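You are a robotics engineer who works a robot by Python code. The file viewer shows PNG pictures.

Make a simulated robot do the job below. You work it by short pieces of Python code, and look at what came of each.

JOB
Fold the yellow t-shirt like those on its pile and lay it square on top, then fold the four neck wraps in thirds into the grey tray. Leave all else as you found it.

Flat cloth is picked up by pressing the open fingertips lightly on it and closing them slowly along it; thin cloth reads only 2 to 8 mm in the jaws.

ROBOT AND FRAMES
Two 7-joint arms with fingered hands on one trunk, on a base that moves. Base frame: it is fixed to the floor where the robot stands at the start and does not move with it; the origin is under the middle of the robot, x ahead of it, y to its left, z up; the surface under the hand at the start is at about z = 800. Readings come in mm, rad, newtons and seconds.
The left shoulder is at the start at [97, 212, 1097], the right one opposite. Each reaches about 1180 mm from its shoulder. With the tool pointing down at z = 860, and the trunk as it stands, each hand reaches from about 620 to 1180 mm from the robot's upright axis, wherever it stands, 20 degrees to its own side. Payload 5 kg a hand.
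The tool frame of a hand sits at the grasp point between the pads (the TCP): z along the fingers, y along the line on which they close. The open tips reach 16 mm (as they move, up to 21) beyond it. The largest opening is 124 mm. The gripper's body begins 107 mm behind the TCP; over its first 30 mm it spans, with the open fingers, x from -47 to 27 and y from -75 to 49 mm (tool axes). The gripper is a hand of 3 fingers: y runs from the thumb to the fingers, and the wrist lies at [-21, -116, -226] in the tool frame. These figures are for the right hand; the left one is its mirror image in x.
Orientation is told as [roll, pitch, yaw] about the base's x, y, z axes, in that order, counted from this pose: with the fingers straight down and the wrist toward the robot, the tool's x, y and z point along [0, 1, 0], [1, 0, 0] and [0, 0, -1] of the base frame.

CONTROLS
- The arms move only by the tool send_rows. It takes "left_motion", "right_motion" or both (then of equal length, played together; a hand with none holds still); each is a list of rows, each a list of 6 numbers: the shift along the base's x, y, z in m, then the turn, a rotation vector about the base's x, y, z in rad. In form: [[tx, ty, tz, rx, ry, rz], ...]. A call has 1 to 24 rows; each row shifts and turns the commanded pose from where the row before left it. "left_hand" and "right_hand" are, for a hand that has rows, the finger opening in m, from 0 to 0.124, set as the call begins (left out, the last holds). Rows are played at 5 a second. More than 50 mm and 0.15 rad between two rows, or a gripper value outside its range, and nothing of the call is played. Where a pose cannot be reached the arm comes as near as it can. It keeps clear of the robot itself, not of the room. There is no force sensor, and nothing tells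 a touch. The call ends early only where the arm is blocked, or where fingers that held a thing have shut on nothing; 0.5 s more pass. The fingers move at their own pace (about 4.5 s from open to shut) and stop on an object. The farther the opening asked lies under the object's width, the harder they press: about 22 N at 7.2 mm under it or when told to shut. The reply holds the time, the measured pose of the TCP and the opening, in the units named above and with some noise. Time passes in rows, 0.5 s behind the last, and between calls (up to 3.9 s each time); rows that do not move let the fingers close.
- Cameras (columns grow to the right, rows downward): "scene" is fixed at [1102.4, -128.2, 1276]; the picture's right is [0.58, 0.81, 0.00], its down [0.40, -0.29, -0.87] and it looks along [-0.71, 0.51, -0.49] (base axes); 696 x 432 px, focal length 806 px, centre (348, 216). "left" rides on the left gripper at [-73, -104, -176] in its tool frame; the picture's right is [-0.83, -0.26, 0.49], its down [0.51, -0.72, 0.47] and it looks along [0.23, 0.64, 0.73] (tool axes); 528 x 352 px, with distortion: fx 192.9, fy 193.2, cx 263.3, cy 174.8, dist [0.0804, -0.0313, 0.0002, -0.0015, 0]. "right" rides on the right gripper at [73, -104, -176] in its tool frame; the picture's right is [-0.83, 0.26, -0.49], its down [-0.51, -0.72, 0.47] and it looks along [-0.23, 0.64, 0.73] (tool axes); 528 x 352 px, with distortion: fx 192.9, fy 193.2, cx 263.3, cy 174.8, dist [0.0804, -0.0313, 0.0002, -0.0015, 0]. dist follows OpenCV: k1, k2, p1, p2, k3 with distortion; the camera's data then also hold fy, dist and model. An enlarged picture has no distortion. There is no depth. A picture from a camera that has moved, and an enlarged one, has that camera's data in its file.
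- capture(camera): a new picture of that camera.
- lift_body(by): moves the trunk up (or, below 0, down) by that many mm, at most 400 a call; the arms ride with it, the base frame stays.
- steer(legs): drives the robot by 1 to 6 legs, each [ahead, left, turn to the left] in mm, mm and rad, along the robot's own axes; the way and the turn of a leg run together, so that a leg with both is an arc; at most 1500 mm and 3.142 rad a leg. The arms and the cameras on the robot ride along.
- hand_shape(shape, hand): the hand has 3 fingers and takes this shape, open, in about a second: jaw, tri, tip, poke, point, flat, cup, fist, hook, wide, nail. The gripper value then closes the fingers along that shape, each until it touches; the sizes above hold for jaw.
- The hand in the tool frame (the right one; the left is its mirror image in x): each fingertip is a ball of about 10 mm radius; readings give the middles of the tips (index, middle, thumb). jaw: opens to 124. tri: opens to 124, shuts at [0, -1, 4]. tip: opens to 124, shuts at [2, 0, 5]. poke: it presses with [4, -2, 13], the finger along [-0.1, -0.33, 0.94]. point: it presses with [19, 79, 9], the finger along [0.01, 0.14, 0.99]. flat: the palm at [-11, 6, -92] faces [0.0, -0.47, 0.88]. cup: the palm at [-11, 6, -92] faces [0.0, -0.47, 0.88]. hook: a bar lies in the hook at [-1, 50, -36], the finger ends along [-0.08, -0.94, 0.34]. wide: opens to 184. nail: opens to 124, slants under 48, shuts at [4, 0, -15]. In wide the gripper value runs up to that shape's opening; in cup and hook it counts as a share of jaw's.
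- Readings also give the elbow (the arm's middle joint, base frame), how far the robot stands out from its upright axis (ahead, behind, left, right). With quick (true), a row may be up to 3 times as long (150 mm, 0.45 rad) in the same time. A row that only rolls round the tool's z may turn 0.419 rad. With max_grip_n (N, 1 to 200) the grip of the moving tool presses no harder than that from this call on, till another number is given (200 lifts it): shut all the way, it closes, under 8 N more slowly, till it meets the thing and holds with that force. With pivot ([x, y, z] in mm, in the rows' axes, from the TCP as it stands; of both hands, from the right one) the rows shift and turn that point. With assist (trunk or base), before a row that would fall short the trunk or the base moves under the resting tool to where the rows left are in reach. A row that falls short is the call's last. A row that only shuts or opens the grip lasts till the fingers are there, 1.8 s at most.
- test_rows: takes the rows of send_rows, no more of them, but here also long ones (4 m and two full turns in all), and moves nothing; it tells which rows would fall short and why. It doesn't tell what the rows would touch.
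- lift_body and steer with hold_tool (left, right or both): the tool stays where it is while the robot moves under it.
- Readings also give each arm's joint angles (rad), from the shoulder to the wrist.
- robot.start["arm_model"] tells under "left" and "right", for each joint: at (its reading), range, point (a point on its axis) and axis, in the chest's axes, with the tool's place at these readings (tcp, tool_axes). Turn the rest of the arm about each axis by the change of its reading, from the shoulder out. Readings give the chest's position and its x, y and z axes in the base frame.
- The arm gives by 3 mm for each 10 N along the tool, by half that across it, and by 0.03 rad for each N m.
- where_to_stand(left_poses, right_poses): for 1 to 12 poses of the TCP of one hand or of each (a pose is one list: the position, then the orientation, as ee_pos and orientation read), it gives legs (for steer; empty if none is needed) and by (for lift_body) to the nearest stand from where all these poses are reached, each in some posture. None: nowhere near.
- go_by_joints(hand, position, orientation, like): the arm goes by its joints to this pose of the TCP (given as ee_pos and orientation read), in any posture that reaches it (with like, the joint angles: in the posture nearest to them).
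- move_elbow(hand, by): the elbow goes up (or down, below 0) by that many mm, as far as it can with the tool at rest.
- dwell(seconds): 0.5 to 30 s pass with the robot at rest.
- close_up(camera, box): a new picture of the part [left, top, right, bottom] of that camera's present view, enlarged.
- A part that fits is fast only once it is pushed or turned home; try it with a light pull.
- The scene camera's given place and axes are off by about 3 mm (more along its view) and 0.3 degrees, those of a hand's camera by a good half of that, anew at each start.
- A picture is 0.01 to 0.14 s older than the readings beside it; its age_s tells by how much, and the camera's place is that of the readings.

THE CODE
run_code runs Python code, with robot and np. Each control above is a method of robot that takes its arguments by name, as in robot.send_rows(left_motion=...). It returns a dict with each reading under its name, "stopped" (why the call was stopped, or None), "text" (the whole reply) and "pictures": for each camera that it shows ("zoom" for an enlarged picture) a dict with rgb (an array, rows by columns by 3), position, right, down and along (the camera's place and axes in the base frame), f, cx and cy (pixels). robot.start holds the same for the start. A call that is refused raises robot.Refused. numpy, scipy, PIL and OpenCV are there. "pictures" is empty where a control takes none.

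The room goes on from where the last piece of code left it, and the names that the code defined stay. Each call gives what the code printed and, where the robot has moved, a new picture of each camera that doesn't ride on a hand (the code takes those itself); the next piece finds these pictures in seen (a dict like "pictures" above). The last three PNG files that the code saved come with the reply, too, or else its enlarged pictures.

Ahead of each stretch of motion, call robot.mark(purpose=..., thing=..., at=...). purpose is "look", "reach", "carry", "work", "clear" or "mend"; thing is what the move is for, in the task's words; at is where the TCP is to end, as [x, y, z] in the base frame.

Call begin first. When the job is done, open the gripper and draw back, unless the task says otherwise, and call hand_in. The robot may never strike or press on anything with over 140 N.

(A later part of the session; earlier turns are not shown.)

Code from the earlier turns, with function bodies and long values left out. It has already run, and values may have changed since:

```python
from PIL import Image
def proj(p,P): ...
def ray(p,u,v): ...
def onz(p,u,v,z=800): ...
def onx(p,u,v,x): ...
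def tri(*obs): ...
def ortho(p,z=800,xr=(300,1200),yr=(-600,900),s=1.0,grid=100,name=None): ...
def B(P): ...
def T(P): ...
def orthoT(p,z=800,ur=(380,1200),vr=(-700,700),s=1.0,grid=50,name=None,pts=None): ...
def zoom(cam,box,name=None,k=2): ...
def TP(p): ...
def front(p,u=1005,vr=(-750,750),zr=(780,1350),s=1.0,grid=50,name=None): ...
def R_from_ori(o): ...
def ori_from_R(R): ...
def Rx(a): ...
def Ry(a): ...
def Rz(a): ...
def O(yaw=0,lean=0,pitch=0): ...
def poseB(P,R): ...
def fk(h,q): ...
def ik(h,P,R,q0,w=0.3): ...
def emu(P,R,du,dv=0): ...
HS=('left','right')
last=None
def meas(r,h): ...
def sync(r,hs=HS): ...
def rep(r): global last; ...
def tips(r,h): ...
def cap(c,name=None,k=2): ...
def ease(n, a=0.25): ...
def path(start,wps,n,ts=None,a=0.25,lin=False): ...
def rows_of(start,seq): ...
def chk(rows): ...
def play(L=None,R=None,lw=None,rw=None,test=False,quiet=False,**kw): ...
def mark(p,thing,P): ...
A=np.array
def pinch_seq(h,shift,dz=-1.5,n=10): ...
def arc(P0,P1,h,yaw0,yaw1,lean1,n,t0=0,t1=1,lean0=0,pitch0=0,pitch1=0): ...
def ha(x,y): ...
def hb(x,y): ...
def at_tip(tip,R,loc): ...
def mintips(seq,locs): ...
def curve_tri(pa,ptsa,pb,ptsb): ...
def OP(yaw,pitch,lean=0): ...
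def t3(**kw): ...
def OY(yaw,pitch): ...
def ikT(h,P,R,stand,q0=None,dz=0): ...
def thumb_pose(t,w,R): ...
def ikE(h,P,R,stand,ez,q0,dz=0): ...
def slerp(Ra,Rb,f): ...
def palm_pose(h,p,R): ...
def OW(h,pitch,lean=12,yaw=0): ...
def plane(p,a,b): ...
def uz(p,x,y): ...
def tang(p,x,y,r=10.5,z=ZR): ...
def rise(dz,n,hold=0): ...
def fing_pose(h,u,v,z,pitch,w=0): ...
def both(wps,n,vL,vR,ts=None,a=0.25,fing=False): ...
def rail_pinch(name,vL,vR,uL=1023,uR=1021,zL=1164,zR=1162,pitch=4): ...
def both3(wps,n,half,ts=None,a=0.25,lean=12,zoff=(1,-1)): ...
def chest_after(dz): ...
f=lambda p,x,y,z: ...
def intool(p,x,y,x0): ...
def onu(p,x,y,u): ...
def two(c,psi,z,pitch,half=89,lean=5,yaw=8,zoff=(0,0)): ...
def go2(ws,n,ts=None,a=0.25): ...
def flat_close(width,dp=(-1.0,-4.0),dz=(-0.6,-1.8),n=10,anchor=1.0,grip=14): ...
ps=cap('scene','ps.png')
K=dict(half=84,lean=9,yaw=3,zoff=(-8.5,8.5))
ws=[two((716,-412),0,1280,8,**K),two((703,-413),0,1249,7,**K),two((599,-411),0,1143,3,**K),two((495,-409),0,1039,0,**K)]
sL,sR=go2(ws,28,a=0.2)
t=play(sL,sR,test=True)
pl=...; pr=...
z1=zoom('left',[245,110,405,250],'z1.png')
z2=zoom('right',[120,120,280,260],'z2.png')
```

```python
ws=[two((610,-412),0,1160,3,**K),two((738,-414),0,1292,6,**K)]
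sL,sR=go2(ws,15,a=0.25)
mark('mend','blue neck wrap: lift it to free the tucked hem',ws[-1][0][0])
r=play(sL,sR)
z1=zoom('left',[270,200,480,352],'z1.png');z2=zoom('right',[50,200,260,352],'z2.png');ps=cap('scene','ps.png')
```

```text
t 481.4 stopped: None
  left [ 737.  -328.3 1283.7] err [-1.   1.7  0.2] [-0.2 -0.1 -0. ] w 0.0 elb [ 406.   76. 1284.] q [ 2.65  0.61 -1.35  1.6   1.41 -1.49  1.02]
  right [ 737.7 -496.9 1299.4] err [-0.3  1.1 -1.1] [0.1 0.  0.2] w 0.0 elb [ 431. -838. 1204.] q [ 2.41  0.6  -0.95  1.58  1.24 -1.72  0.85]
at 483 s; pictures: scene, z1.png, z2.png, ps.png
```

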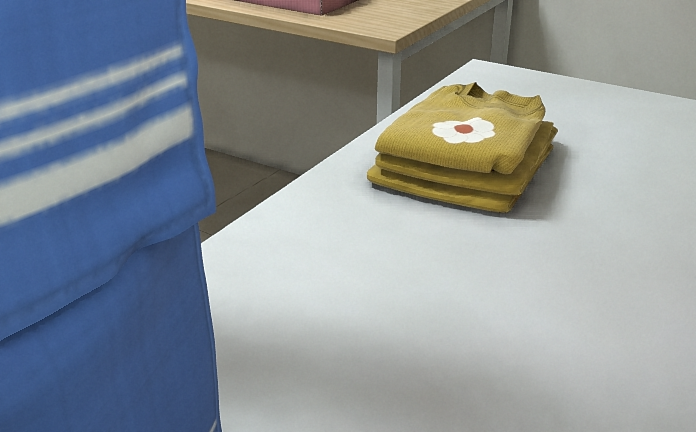

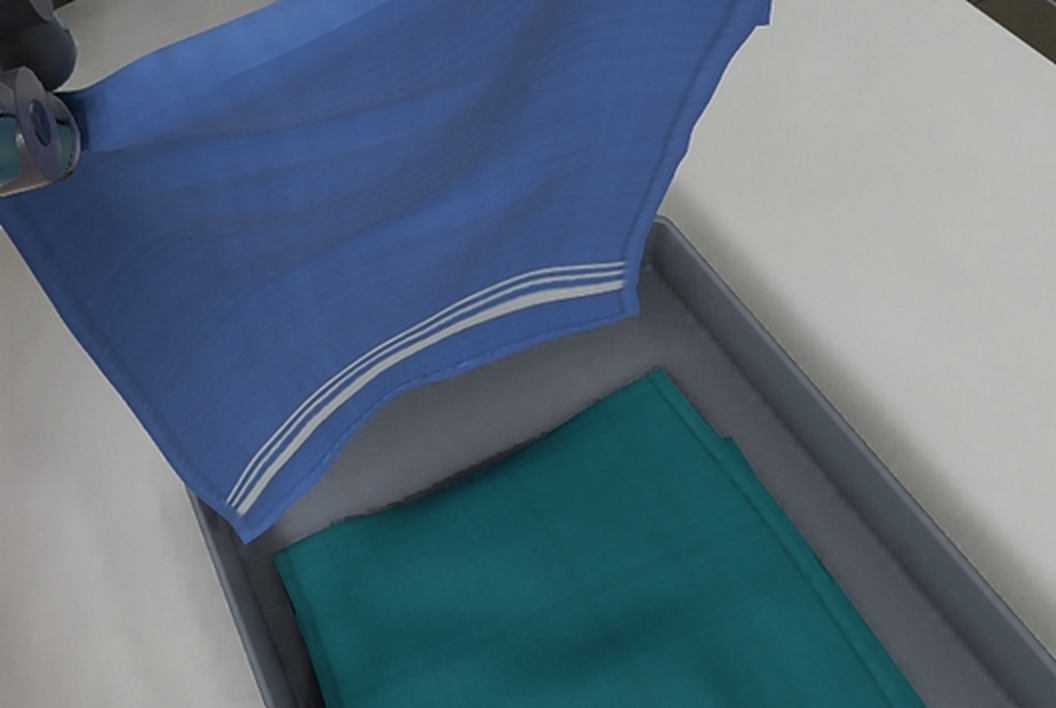

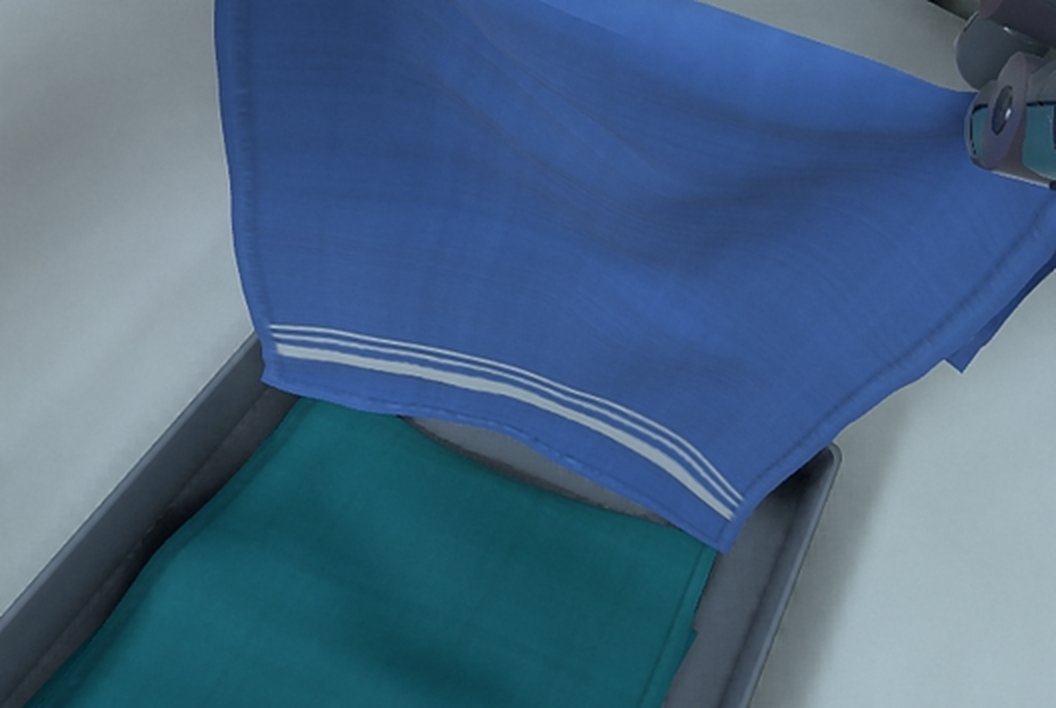

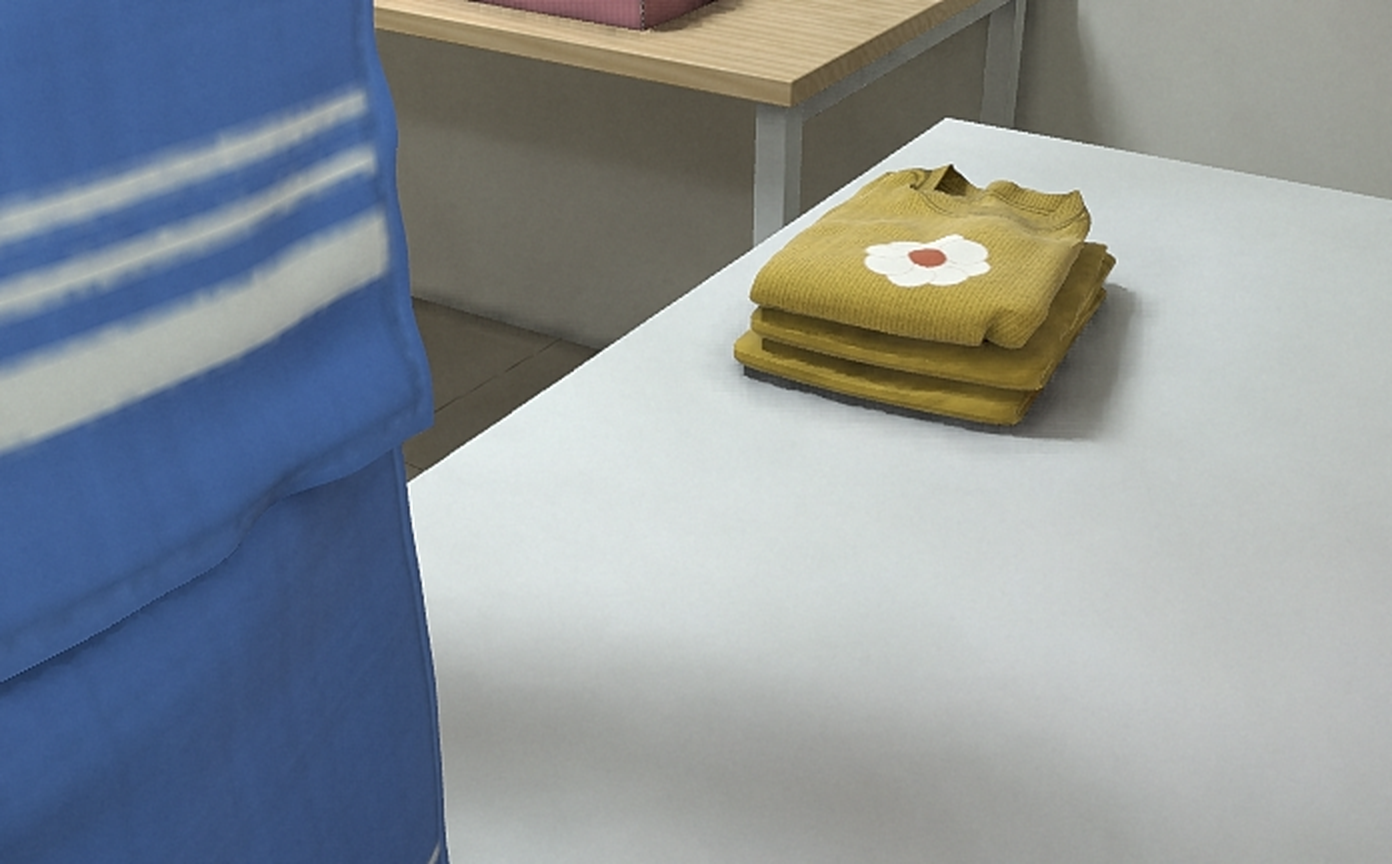

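```python
print('hem L',t3(z1=(247,544),z2=(263,379)),'hem R',t3(z1=(639,315),z2=(725,553)))
print('stripe L',t3(z1=(241,513),z2=(278,350)),'stripe R',t3(z1=(622,285),z2=(732,514)))
print('teal R',t3(z1=(659,368),z2=(716,548)),'notch',t3(z1=(732,437),z2=(695,630)))
c1=[(247,544),(290,505),(330,460),(360,425),(400,393),(460,372),(530,343),(590,322),(639,315)]
c2=[(263,379),(310,398),(370,412),(430,418),(490,430),(550,458),(610,485),(670,522),(725,553)]
```

```text
hem L (array([ 690., -294.,  933.]), [9.1, 9.1]) hem R (array([ 709., -509.,  904.]), [13.8, 13.8])
stripe L (array([ 695., -301.,  966.]), [8.6, 8.6]) stripe R (array([ 718., -503.,  936.]), [12.2, 12.2])
teal R (array([ 710., -515.,  830.]), [2.6, 2.6]) notch (array([ 674., -523.,  831.]), [1.3, 1.3])
at 483 s; pictures: none, as the robot has not moved
```

```python
z1=zoom('left',[270,200,480,352],'z1.png');z2=zoom('right',[50,200,260,352],'z2.png')
```

```text
at 484 s; pictures: z1.png, z2.png
```

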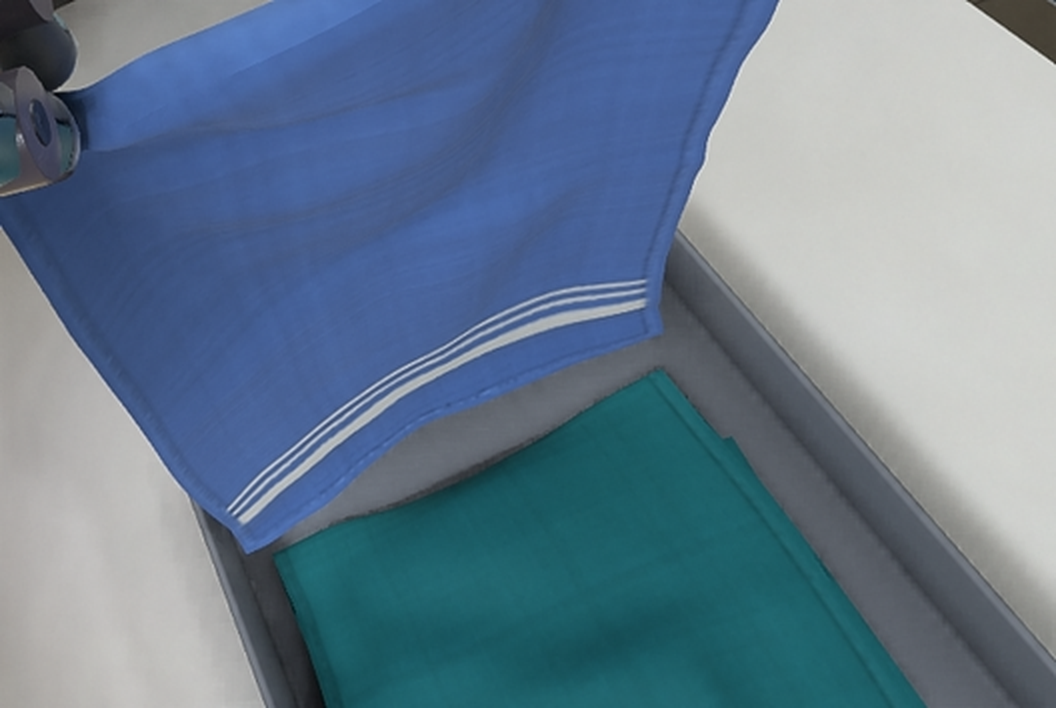

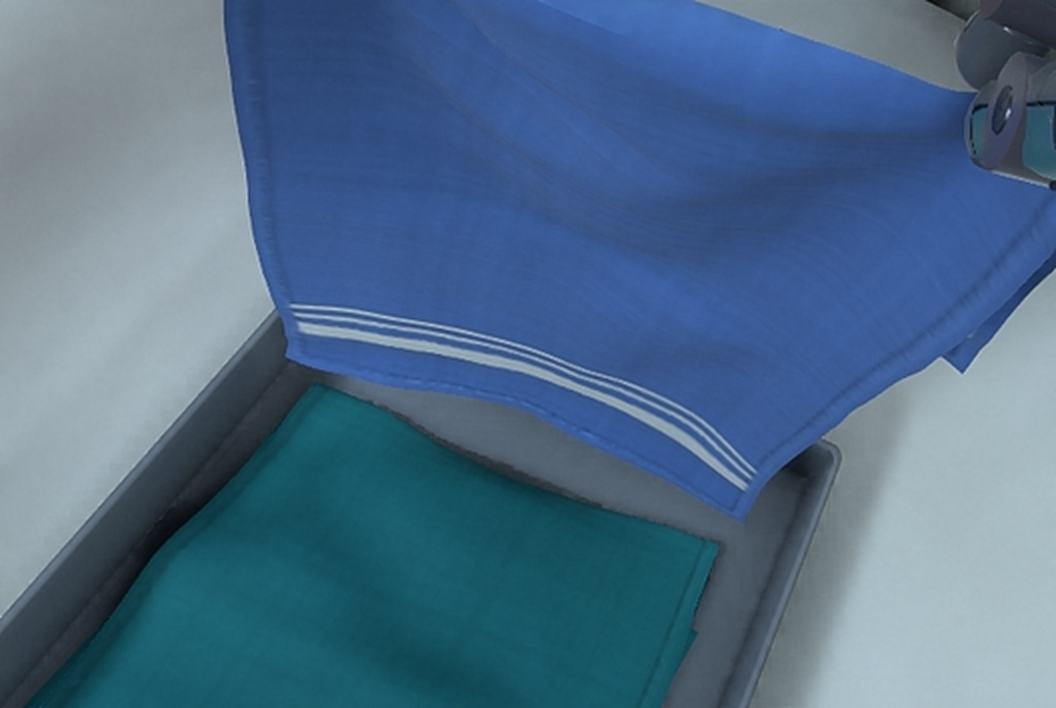

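```python
print('hem L',t3(z1=(247,553),z2=(286,357)),'hem R',t3(z1=(662,331),z2=(743,521)),'teal L',t3(z1=(273,555),z2=(318,383)))
ws=[two((738,-413),0,1262,6,**K),two((718,-413),0,1246,6,**K),two((680,-413),0,1233,5,**K),two((650,-412),0,1208,4,**K)]
sL,sR=go2(ws,15,a=0.25)
mark('carry','blue neck wrap: land its hem in the grey tray',ws[-1][0][0])
r=play(sL,sR)
z1=zoom('left',[260,170,480,330],'z1.png');z2=zoom('right',[50,170,270,330],'z2.png')
```

```text
hem L (array([ 701., -283.,  884.]), [2.6, 2.6]) hem R (array([ 720., -520.,  862.]), [1.4, 1.4]) teal L (array([ 706., -287.,  825.]), [2.5, 2.5])
t 487.5 stopped: None
  left [ 649.6 -325.9 1199.7] err [-0.4  2.1  0.2] [ 0.1 -0.1  0.1] w 0.0 elb [ 384.  127. 1252.] q [ 2.59  0.74 -1.35  1.93  1.4  -1.51  1.22]
  right [ 649.9 -494.3 1215.7] err [-0.1  1.7 -0.8] [ 0.2  0.  -0.1] w 0.0 elb [ 405. -889. 1156.] q [ 2.29  0.73 -0.92  1.92  1.28 -1.76  1.05]
at 488 s; pictures: scene, z1.png, z2.png
```

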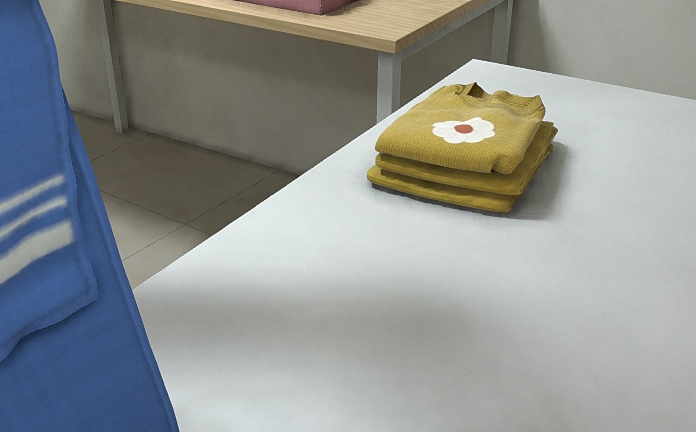

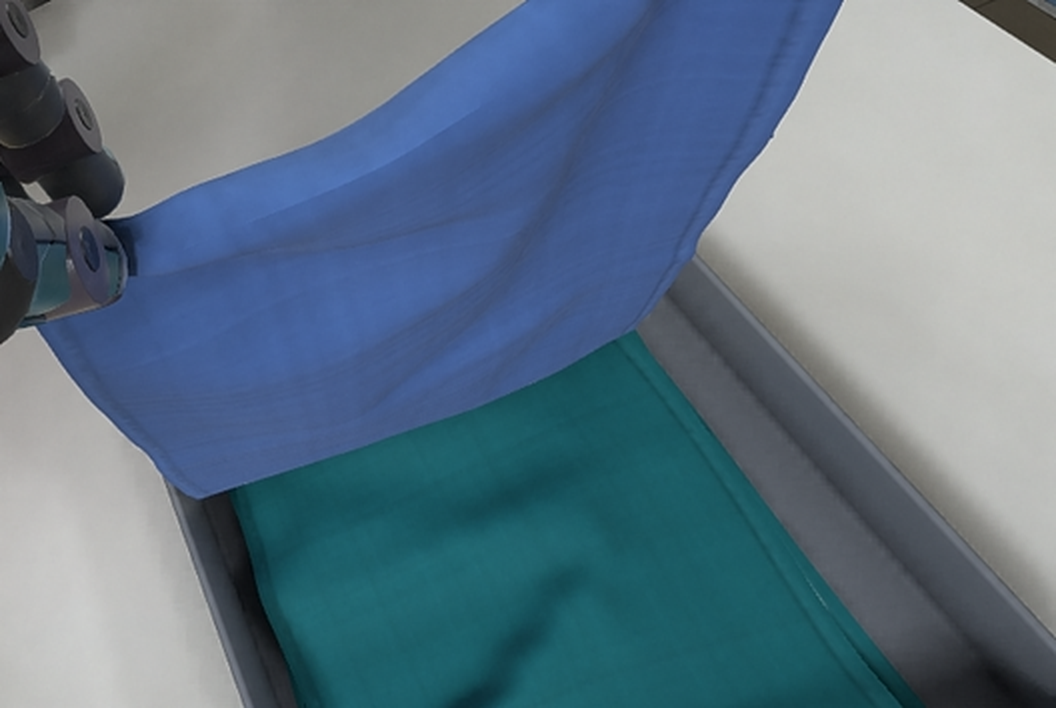

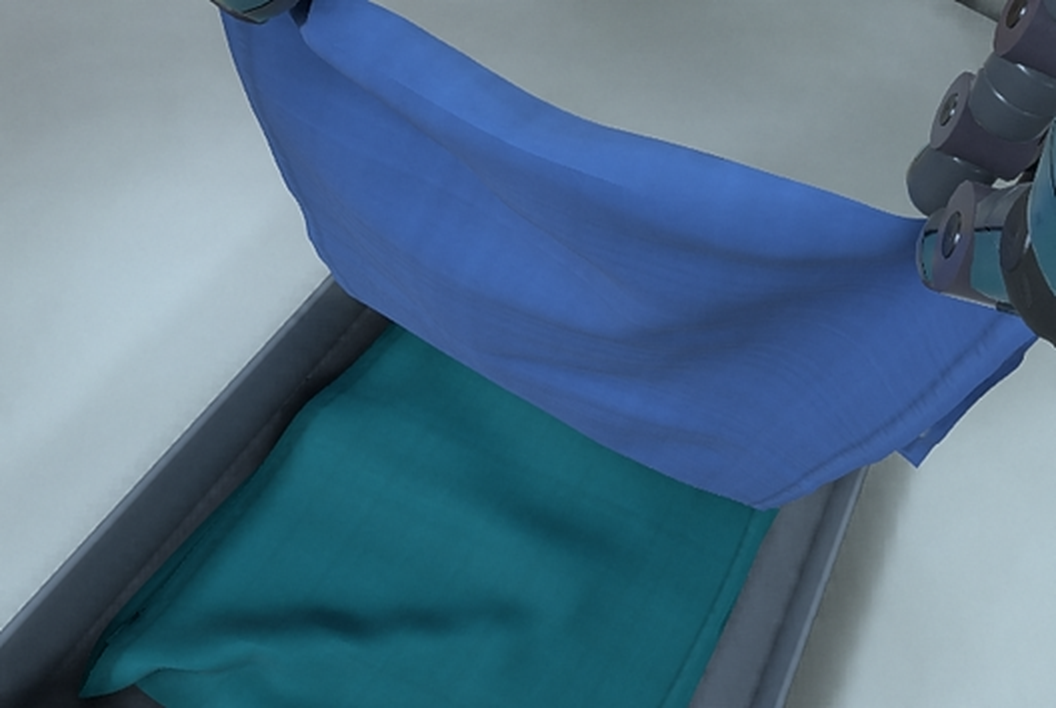

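```python
ws=[two((572,-411),0,1122,2,**K),two((495,-409),0,1040,0,**K)]
sL,sR=go2(ws,15,a=0.25)
mark('carry','blue neck wrap: lay its first third into the grey tray',ws[-1][0][0])
r=play(sL,sR)
pl=cap('left','pl.png');pr=cap('right','pr.png')
z1=zoom('left',[245,110,445,290],'z1.png');z2=zoom('right',[80,110,280,290],'z2.png')
Image.fromarray(np.hstack([orthoT(pl,818,(440,800),(-590,-220),2.0),orthoT(pr,818,(440,800),(-590,-220),2.0)])).save('o.png')
```

```text
t 491.5 stopped: None
  left [ 494.3 -323.1 1031.4] err [-0.7  1.9 -0.1] [0.2 0.2 0.1] w 0.0 elb [ 358.  177. 1196.] q [ 2.48  0.88 -1.43  2.43  1.32 -1.5   1.59]
  right [ 495.2 -491.7 1048.3] err [ 0.2  1.3 -0.2] [-0.1 -0.3  0. ] w 0.0 elb [ 344. -955. 1082.] q [ 2.08  0.92 -0.93  2.44  1.3  -1.73  1.38]
at 492 s; pictures: scene, z1.png, z2.png, o.png
```

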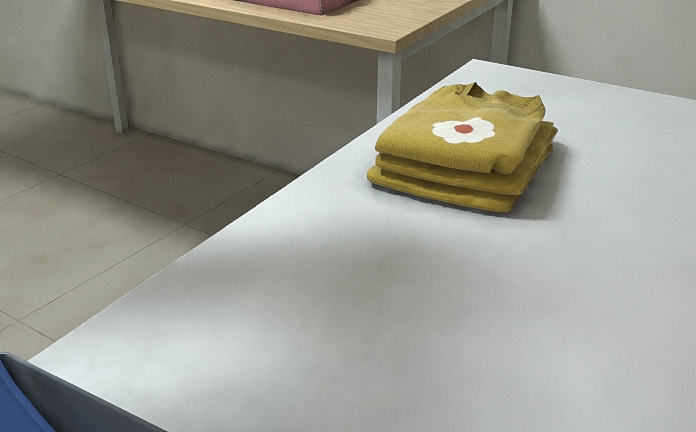

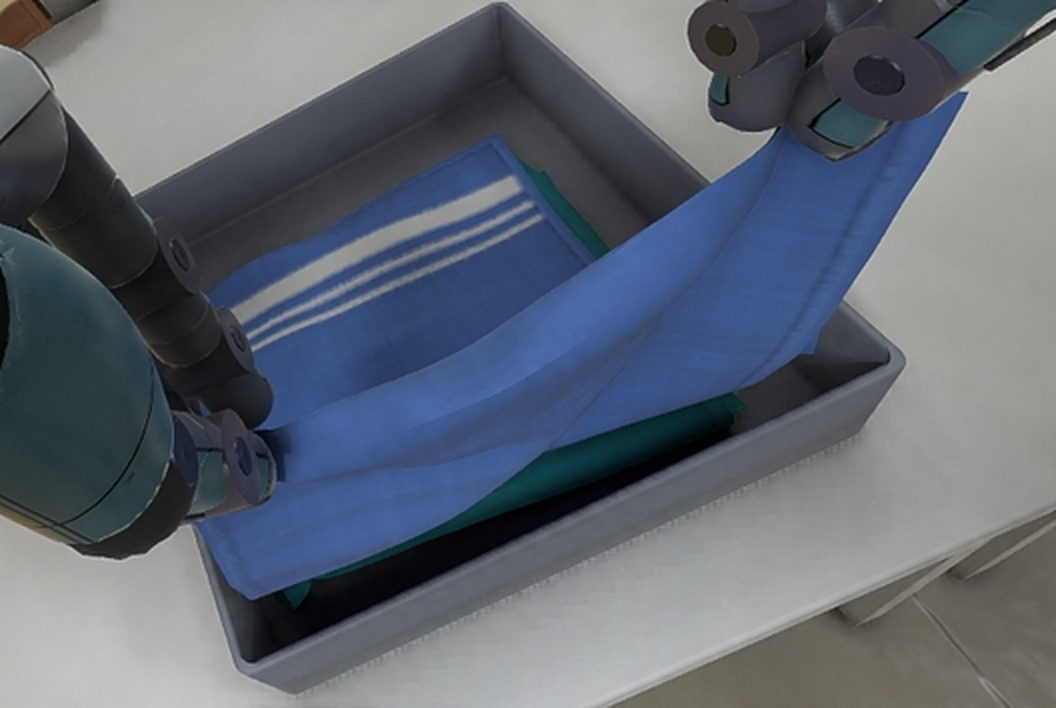

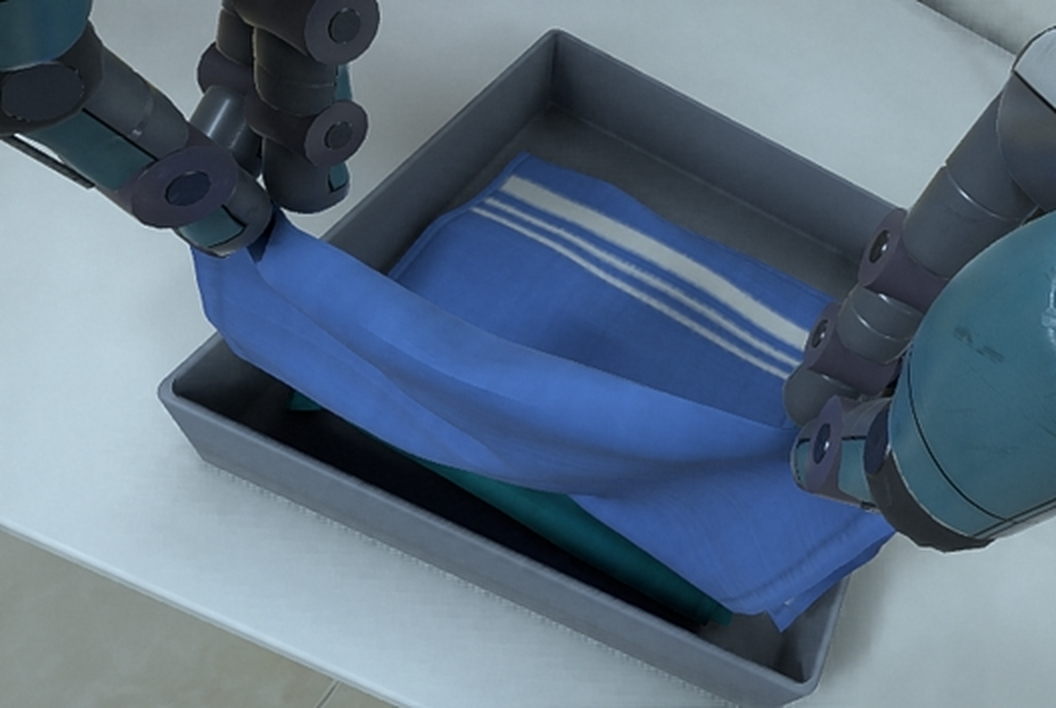

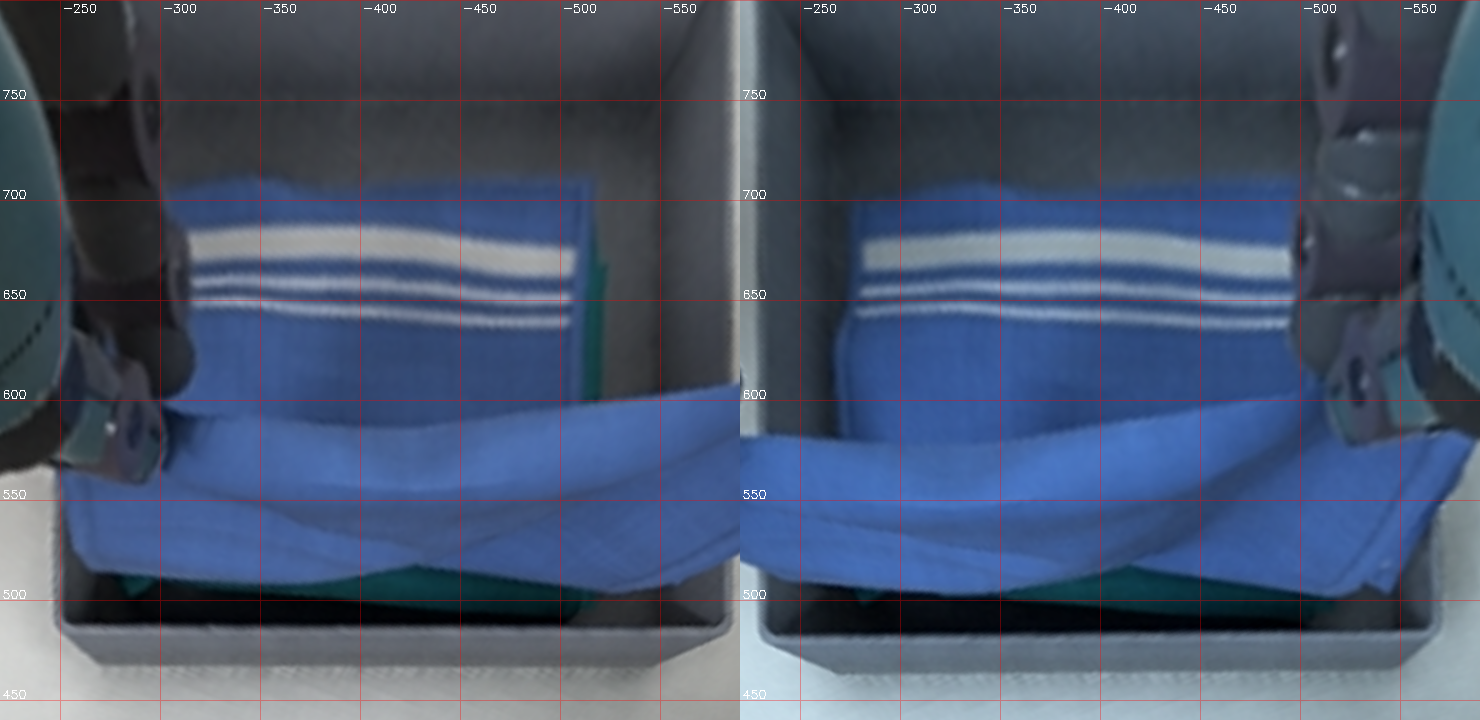

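```python
ws=[two((503,-407),0.3,1022,-1,half=84,lean=9,yaw=3,zoff=(-8.3,8.3)),two((531,-405),1,998,-2,half=84,lean=9,yaw=3,zoff=(-7.5,7.5)),
    two((591,-403),2.5,945,-4,half=84,lean=9,yaw=3,zoff=(-5,5)),two((651,-402),4,889,-6,half=84,lean=9,yaw=3,zoff=(-2.5,2.5)),two((692,-402),5,849,-7,half=84,lean=9,yaw=3,zoff=(0,0))]
sL,sR=go2(ws,21,a=0.2)
mark('work','blue neck wrap: fold it in thirds into the grey tray',ws[-1][0][0])
r=play(sL,sR)
pl=cap('left','pl.png');pr=cap('right','pr.png')
Image.fromarray(np.hstack([orthoT(pl,824,(440,800),(-590,-220),2.0),orthoT(pr,824,(440,800),(-590,-220),2.0)])).save('o.png')
```

```text
t 497.0 stopped: None
  left [ 684.2 -316.2  849.4] err [-0.4  2.1  0.4] [-0.2 -0.2  0.1] w 0.0 elb [ 406.  140. 1095.] q [ 2.18  0.77 -1.6   1.99  1.06 -1.25  1.41]
  right [ 699.1 -484.1  848.2] err [-0.2  1.5 -0.8] [ 0.1 -0.1  0.2] w 0.0 elb [ 371. -909.  981.] q [ 1.82  0.79 -1.13  1.93  1.04 -1.37  0.96]
at 497 s; pictures: scene, pl.png, pr.png, o.png
```

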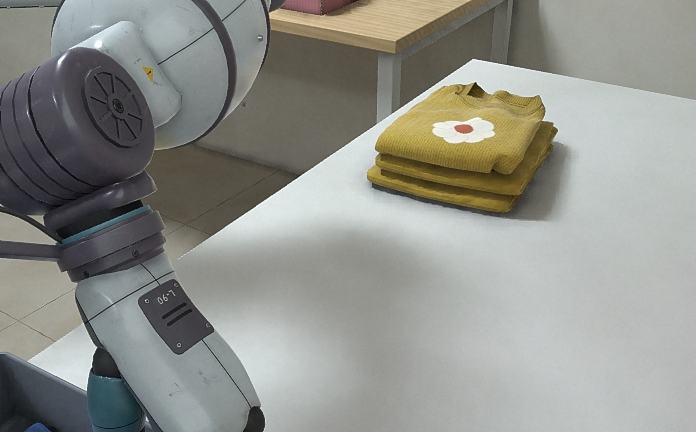

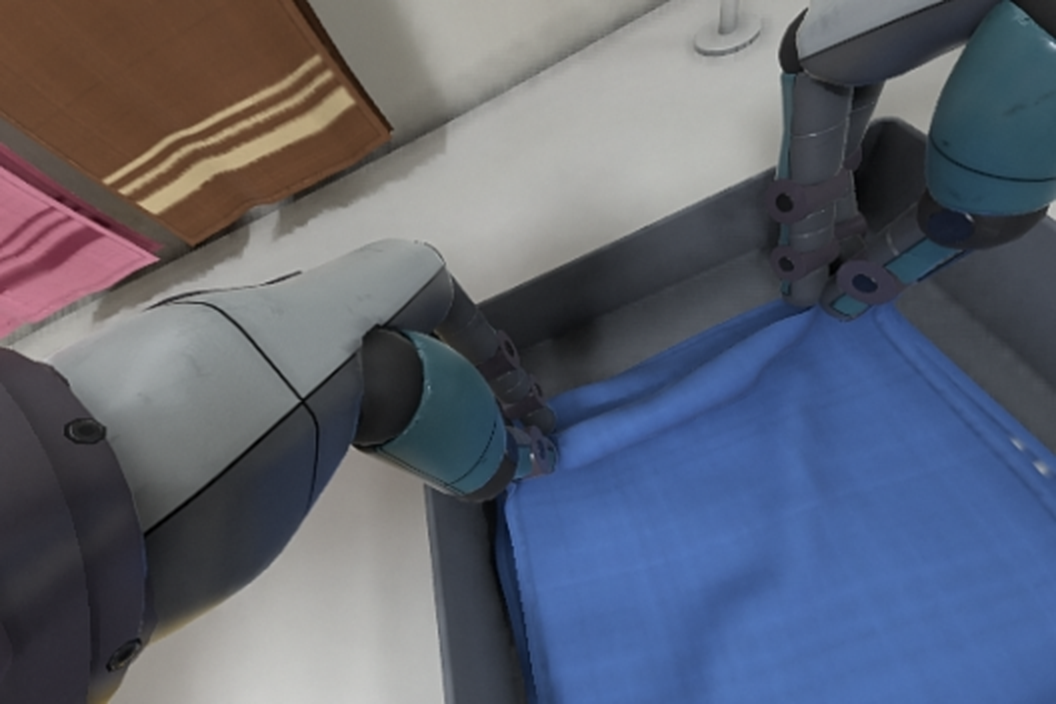

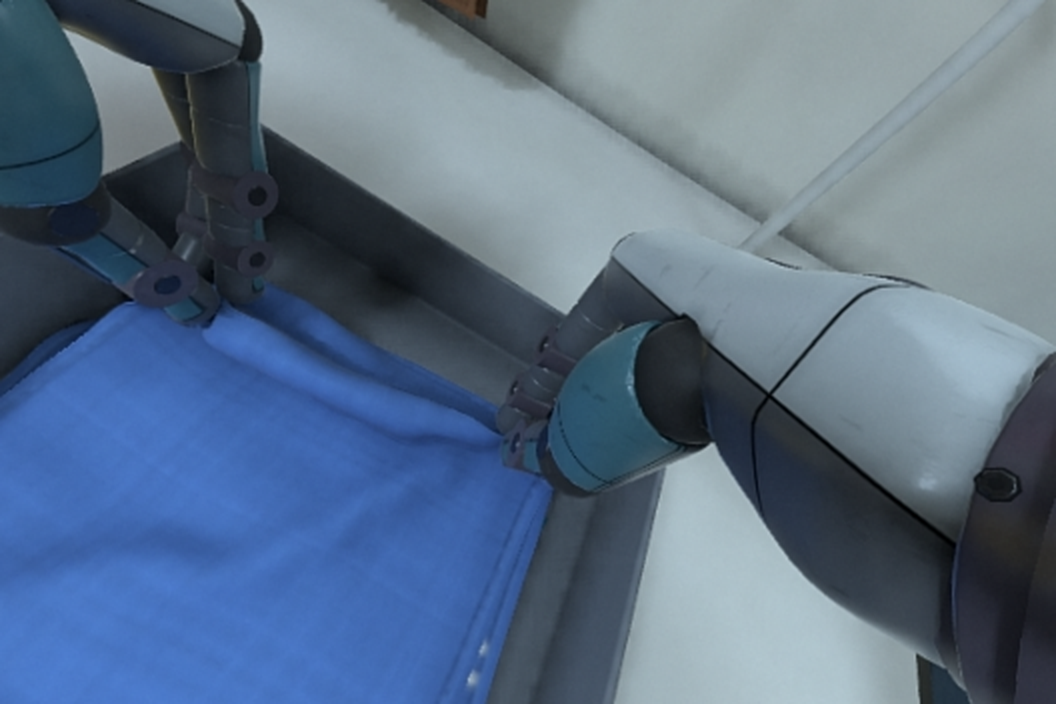

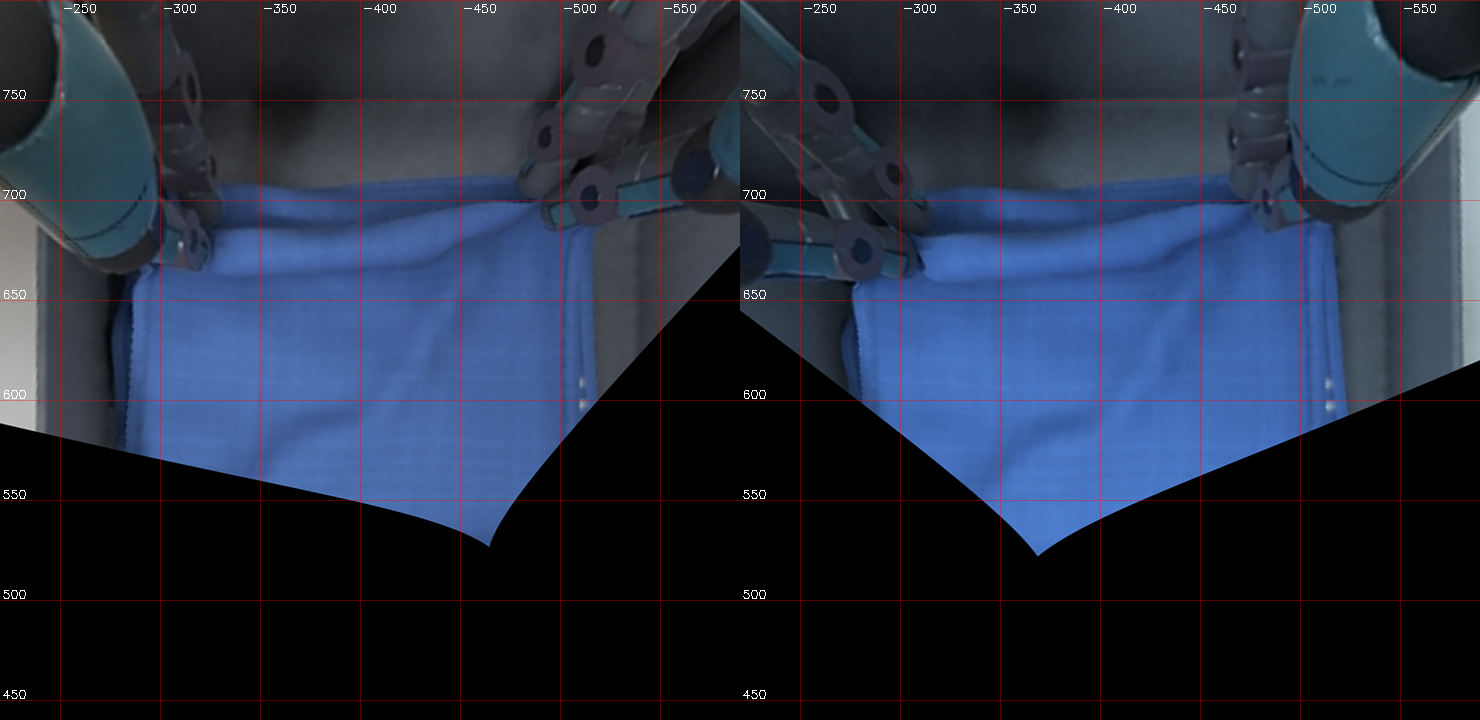

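```python
K2=dict(half=84,lean=9,yaw=3)
w=two((703,-402),1,845,0,**K2)
sL,sR=go2([w],4,a=0.3)
r=play(sL,sR,quiet=True)
z1=zoom('left',[245,110,465,270],'z1.png')
if not r['stopped']:
    ws=[two((699,-402),1,847,2,**K2),two((700,-402),1,880,0,**K2),two((712,-400),0,1000,-16,half=86,lean=10,yaw=2)]
    sL,sR=go2(ws,16,ts=[5,8.5,16],a=0.05)
    mark('clear','blue neck wrap: let go in the grey tray',ws[-1][0][0])
    r=play(sL,sR,lw=18,rw=18)
    pl=cap('left','pl.png');pr=cap('right','pr.png')
    Image.fromarray(np.hstack([orthoT(pl,824,(440,800),(-590,-220),2.0),orthoT(pr,824,(440,800),(-590,-220),2.0)])).save('o.png')
    z1=zoom('left',[250,150,528,352],'z1.png');z2=zoom('right',[0,150,278,352],'z2.png')
```

```text
t 502.0 stopped: None
  left [ 711.3 -312.3 1000.5] err [-0.7  1.7  0.5] [-0.1 -0.5  0.1] w 17.3 elb [ 419.  117. 1167.] q [ 2.36  0.71 -1.5   1.76  1.48 -1.4   1.12]
  right [ 712.  -485.  1000.3] err [0.  1.  0.3] [0.2 0.  0.1] w 17.3 elb [ 420. -872. 1057.] q [ 2.04  0.69 -1.05  1.75  1.3  -1.66  1.  ]
at 502 s; pictures: scene, o.png, z1.png, z2.png
```

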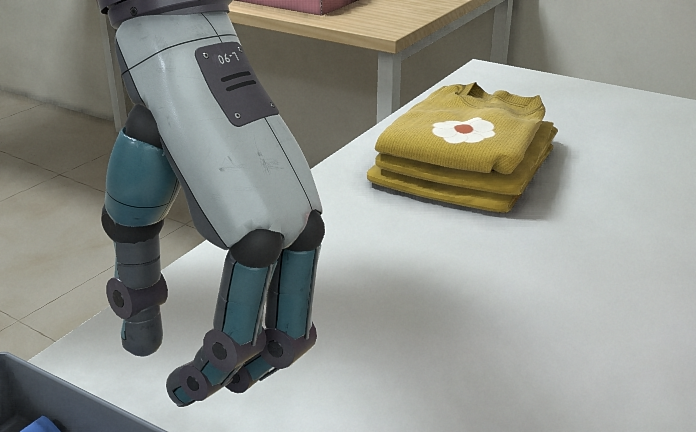

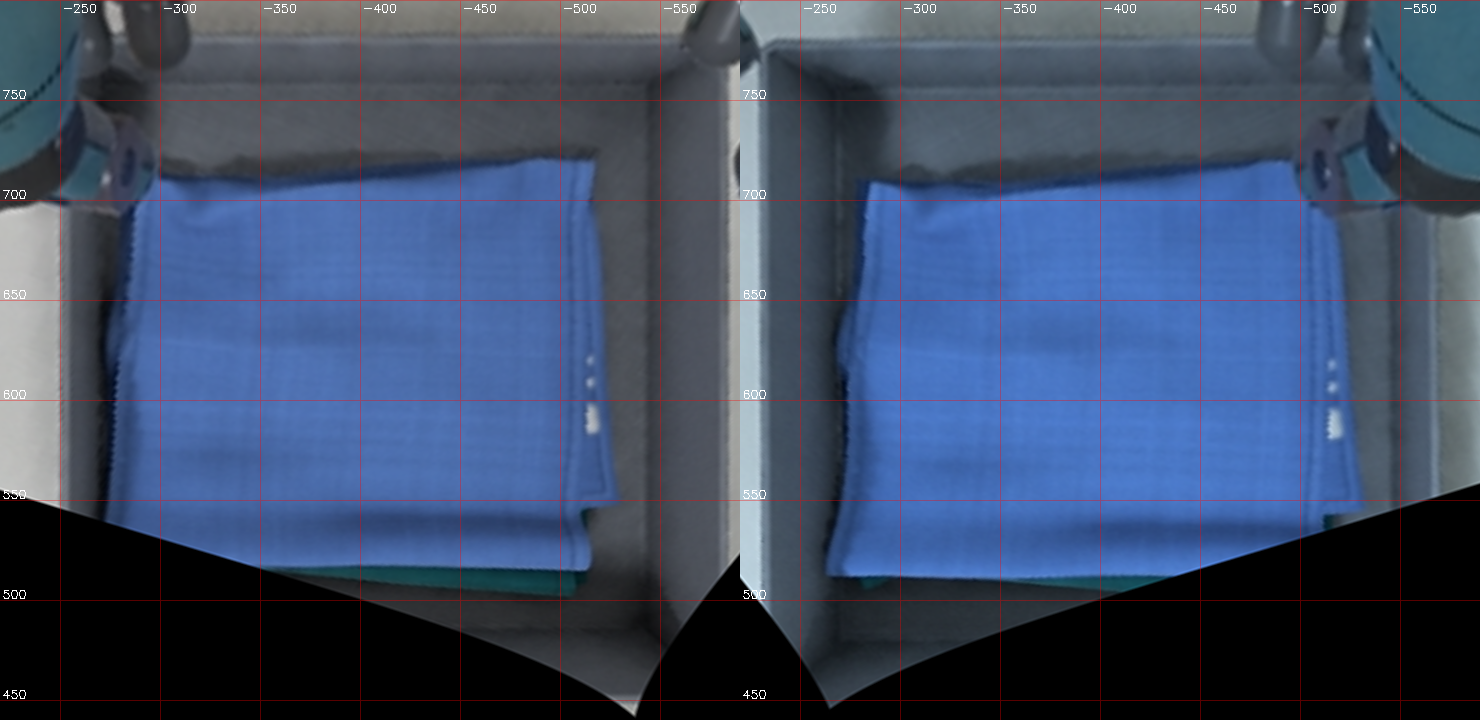

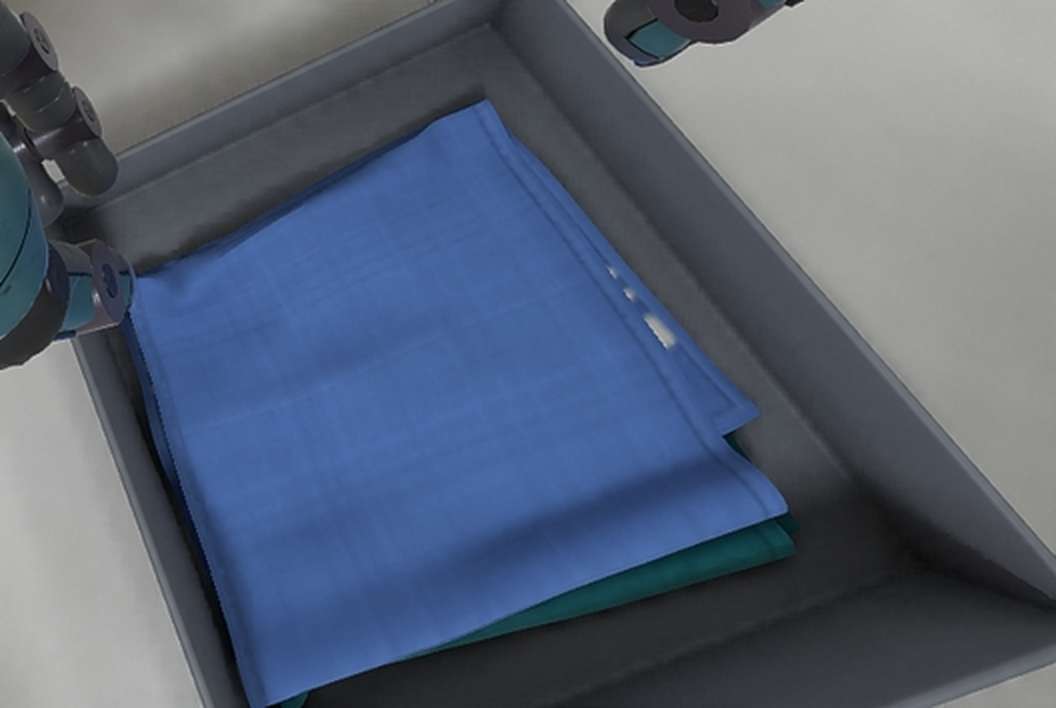

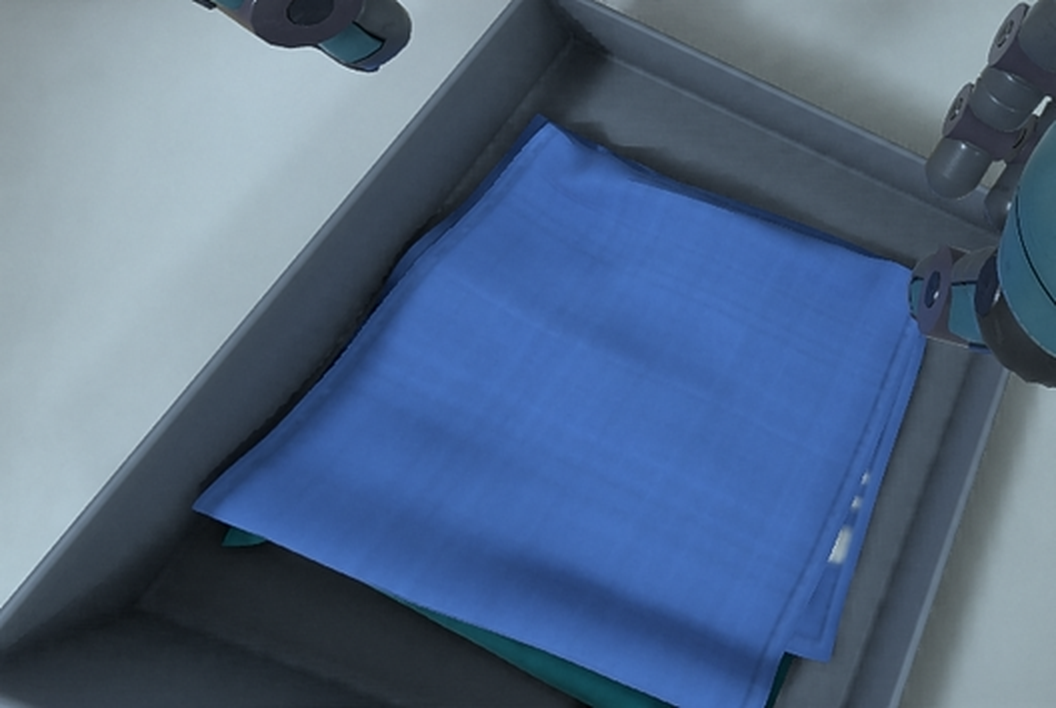

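```python
print('rim',f(pr,255,262,869),f(pl,700,312,869))
vc=-156
sL,sR=both3([(800,-330,1110,-6),(930,-200,1203,3),(1020,vc,1203,7),(1020,vc,1163,4)],20,89,lean=12,a=0.25)
t=play(sL,sR,test=True)
for sv in (-377,-300,-250):
    for h,s in (('left',1),('right',-1)):
        q,e,m,E=ikT(h,A([1020,vc+s*89,1163.]),OW(h,4),(-63,sv,0),q0=last[h+'_joint angles'])
        print(sv,h,np.round(q,2),np.round(e,3),np.round(m,2),np.round(E))
```

```text
rim [ 776. -235.  869.] [ 773. -473.  869.]
{'left': (np.float64(39.4), np.float64(0.034)), 'right': (np.float64(39.3), np.float64(0.034))}
right hand would fall short: row 16, 17 (row 16: the arm is stretched; short by 10.0 mm and 0.0 rad; no clear posture reaches the last pose from here; it does with the base 100.0 mm ahead and 0.0 to the left; it does with the tool turned by [0.489, -0.192, -0.052] rad about the base axes; with assist the robot looks for a place from which the rows are in reach)
left fingertips at the last pose, as now bent (base frame): [[986.0, 336.0, 1163.0], [977.0, 358.0, 1158.0], [946.0, 329.0, 1159.0]]
right fingertips at the last pose, as now bent (base frame): [[1048.0, 190.0, 1160.0], [1058.0, 168.0, 1155.0], [1016.0, 167.0, 1156.0]]
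-377 left [ 2.34  0.33 -0.77  0.45  1.   -1.32  0.07] 0.018 [0.62 0.73 1.8  0.41 1.86 0.69 2.93] [ 484.  -31. 1194.]
-377 right [ 2.45 -0.23 -0.95  0.16  0.95 -1.15  0.46] 11.684 [0.52 0.17 1.61 0.12 1.91 0.86 2.54] [ 473. -447. 1236.]
-300 left [ 2.32  0.31 -0.87  0.58  1.04 -1.32  0.23] 0.007 [0.65 0.71 1.69 0.54 1.82 0.69 2.77] [ 490.   34. 1181.]
-300 right [ 2.41 -0.06 -1.06  0.36  1.06 -1.22  0.47] 0.051 [0.55 0.34 1.51 0.32 1.8  0.79 2.53] [ 495. -447. 1220.]
-250 left [ 2.32  0.27 -0.91  0.61  1.04 -1.31  0.31] 0.006 [0.65 0.68 1.65 0.58 1.82 0.69 2.69] [ 495.   67. 1181.]
-250 right [ 2.37  0.05 -1.03  0.51  1.04 -1.26  0.48] 0.015 [0.59 0.45 1.53 0.47 1.82 0.75 2.52] [ 503. -452. 1204.]
at 502 s; pictures: scene
```

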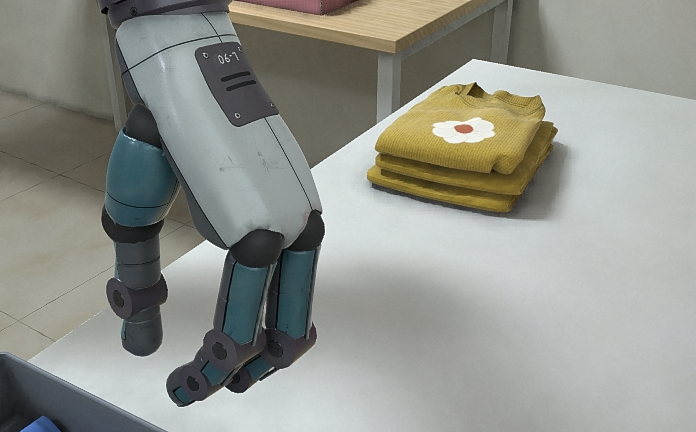

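```python
print({h:[j['range'] for j in robot.start['arm_model'][h]['joints']] if 'joints' in robot.start['arm_model'][h] else list(robot.start['arm_model'][h].keys()) for h in HS})
qL=A([2.48,0.88,-1.43,2.43,1.32,-1.5,1.59]);qR=A([2.08,0.92,-0.93,2.44,1.3,-1.73,1.38])
for su in (-63,-50):
  for sv in (-377,-300,-270,-240):
    for h,s,q0 in (('left',1,qL),('right',-1,qR)):
        q,e,m,E=ikT(h,A([497,-402+s*89,1030.]),OW(h,-2,9),(su,sv,0),q0=q0)
        print(su,sv,h,np.round(q,2),np.round(e,2),np.round(m.min(),2),np.round(E))
```

```text
{'left': ['at', 'range', 'point', 'axis', 'slides', 'tcp', 'tool_axes'], 'right': ['at', 'range', 'point', 'axis', 'slides', 'tcp', 'tool_axes']}
-63 -377 left [ 2.37  0.86 -1.32  2.41  1.33 -1.59  1.58] 0.01 0.11 [ 363.  177. 1168.]
-63 -377 right [ 2.32  1.   -1.25  2.43  1.35 -1.58  1.47] 0.01 0.08 [ 319. -971. 1146.]
-63 -300 left [ 2.43  0.67 -1.4   2.35  1.31 -1.6   1.73] 0.01 0.17 [ 417.  182. 1199.]
-63 -300 right [ 2.2   1.19 -1.12  2.43  1.38 -1.54  1.28] 0.01 0.08 [ 243. -943. 1116.]
-63 -270 left [ 2.45  0.59 -1.42  2.32  1.3  -1.61  1.77] 0.01 0.2 [ 434.  182. 1210.]
-63 -270 right [ 2.14  1.26 -1.06  2.42  1.4  -1.51  1.2 ] 0.01 0.09 [ 212. -927. 1108.]
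-63 -240 left [ 2.46  0.52 -1.43  2.28  1.3  -1.61  1.81] 0.01 0.23 [ 448.  181. 1219.]
-63 -240 right [ 2.08  1.33 -1.    2.41  1.42 -1.49  1.12] 0.01 0.1 [ 181. -908. 1101.]
-50 -377 left [ 2.38  0.87 -1.32  2.44  1.34 -1.6   1.61] 0.01 0.08 [ 374.  179. 1171.]
-50 -377 right [ 2.33  1.01 -1.25  2.46  1.36 -1.58  1.49] 0.01 0.05 [ 329. -973. 1147.]
-50 -300 left [ 2.44  0.67 -1.39  2.37  1.32 -1.61  1.75] 0.01 0.14 [ 429.  182. 1204.]
-50 -300 right [ 2.2   1.21 -1.11  2.46  1.4  -1.54  1.3 ] 0.01 0.05 [ 250. -945. 1117.]
-50 -270 left [ 2.46  0.59 -1.41  2.34  1.32 -1.61  1.8 ] 0.01 0.17 [ 446.  181. 1214.]
-50 -270 right [ 2.14  1.28 -1.05  2.45  1.42 -1.52  1.22] 0.01 0.06 [ 218. -929. 1108.]
-50 -240 left [ 2.47  0.52 -1.43  2.31  1.31 -1.62  1.84] 0.01 0.21 [ 461.  180. 1224.]
-50 -240 right [ 2.07  1.35 -0.98  2.44  1.44 -1.49  1.13] 0.01 0.08 [ 185. -911. 1102.]
at 502 s; pictures: none, as the robot has not moved
```

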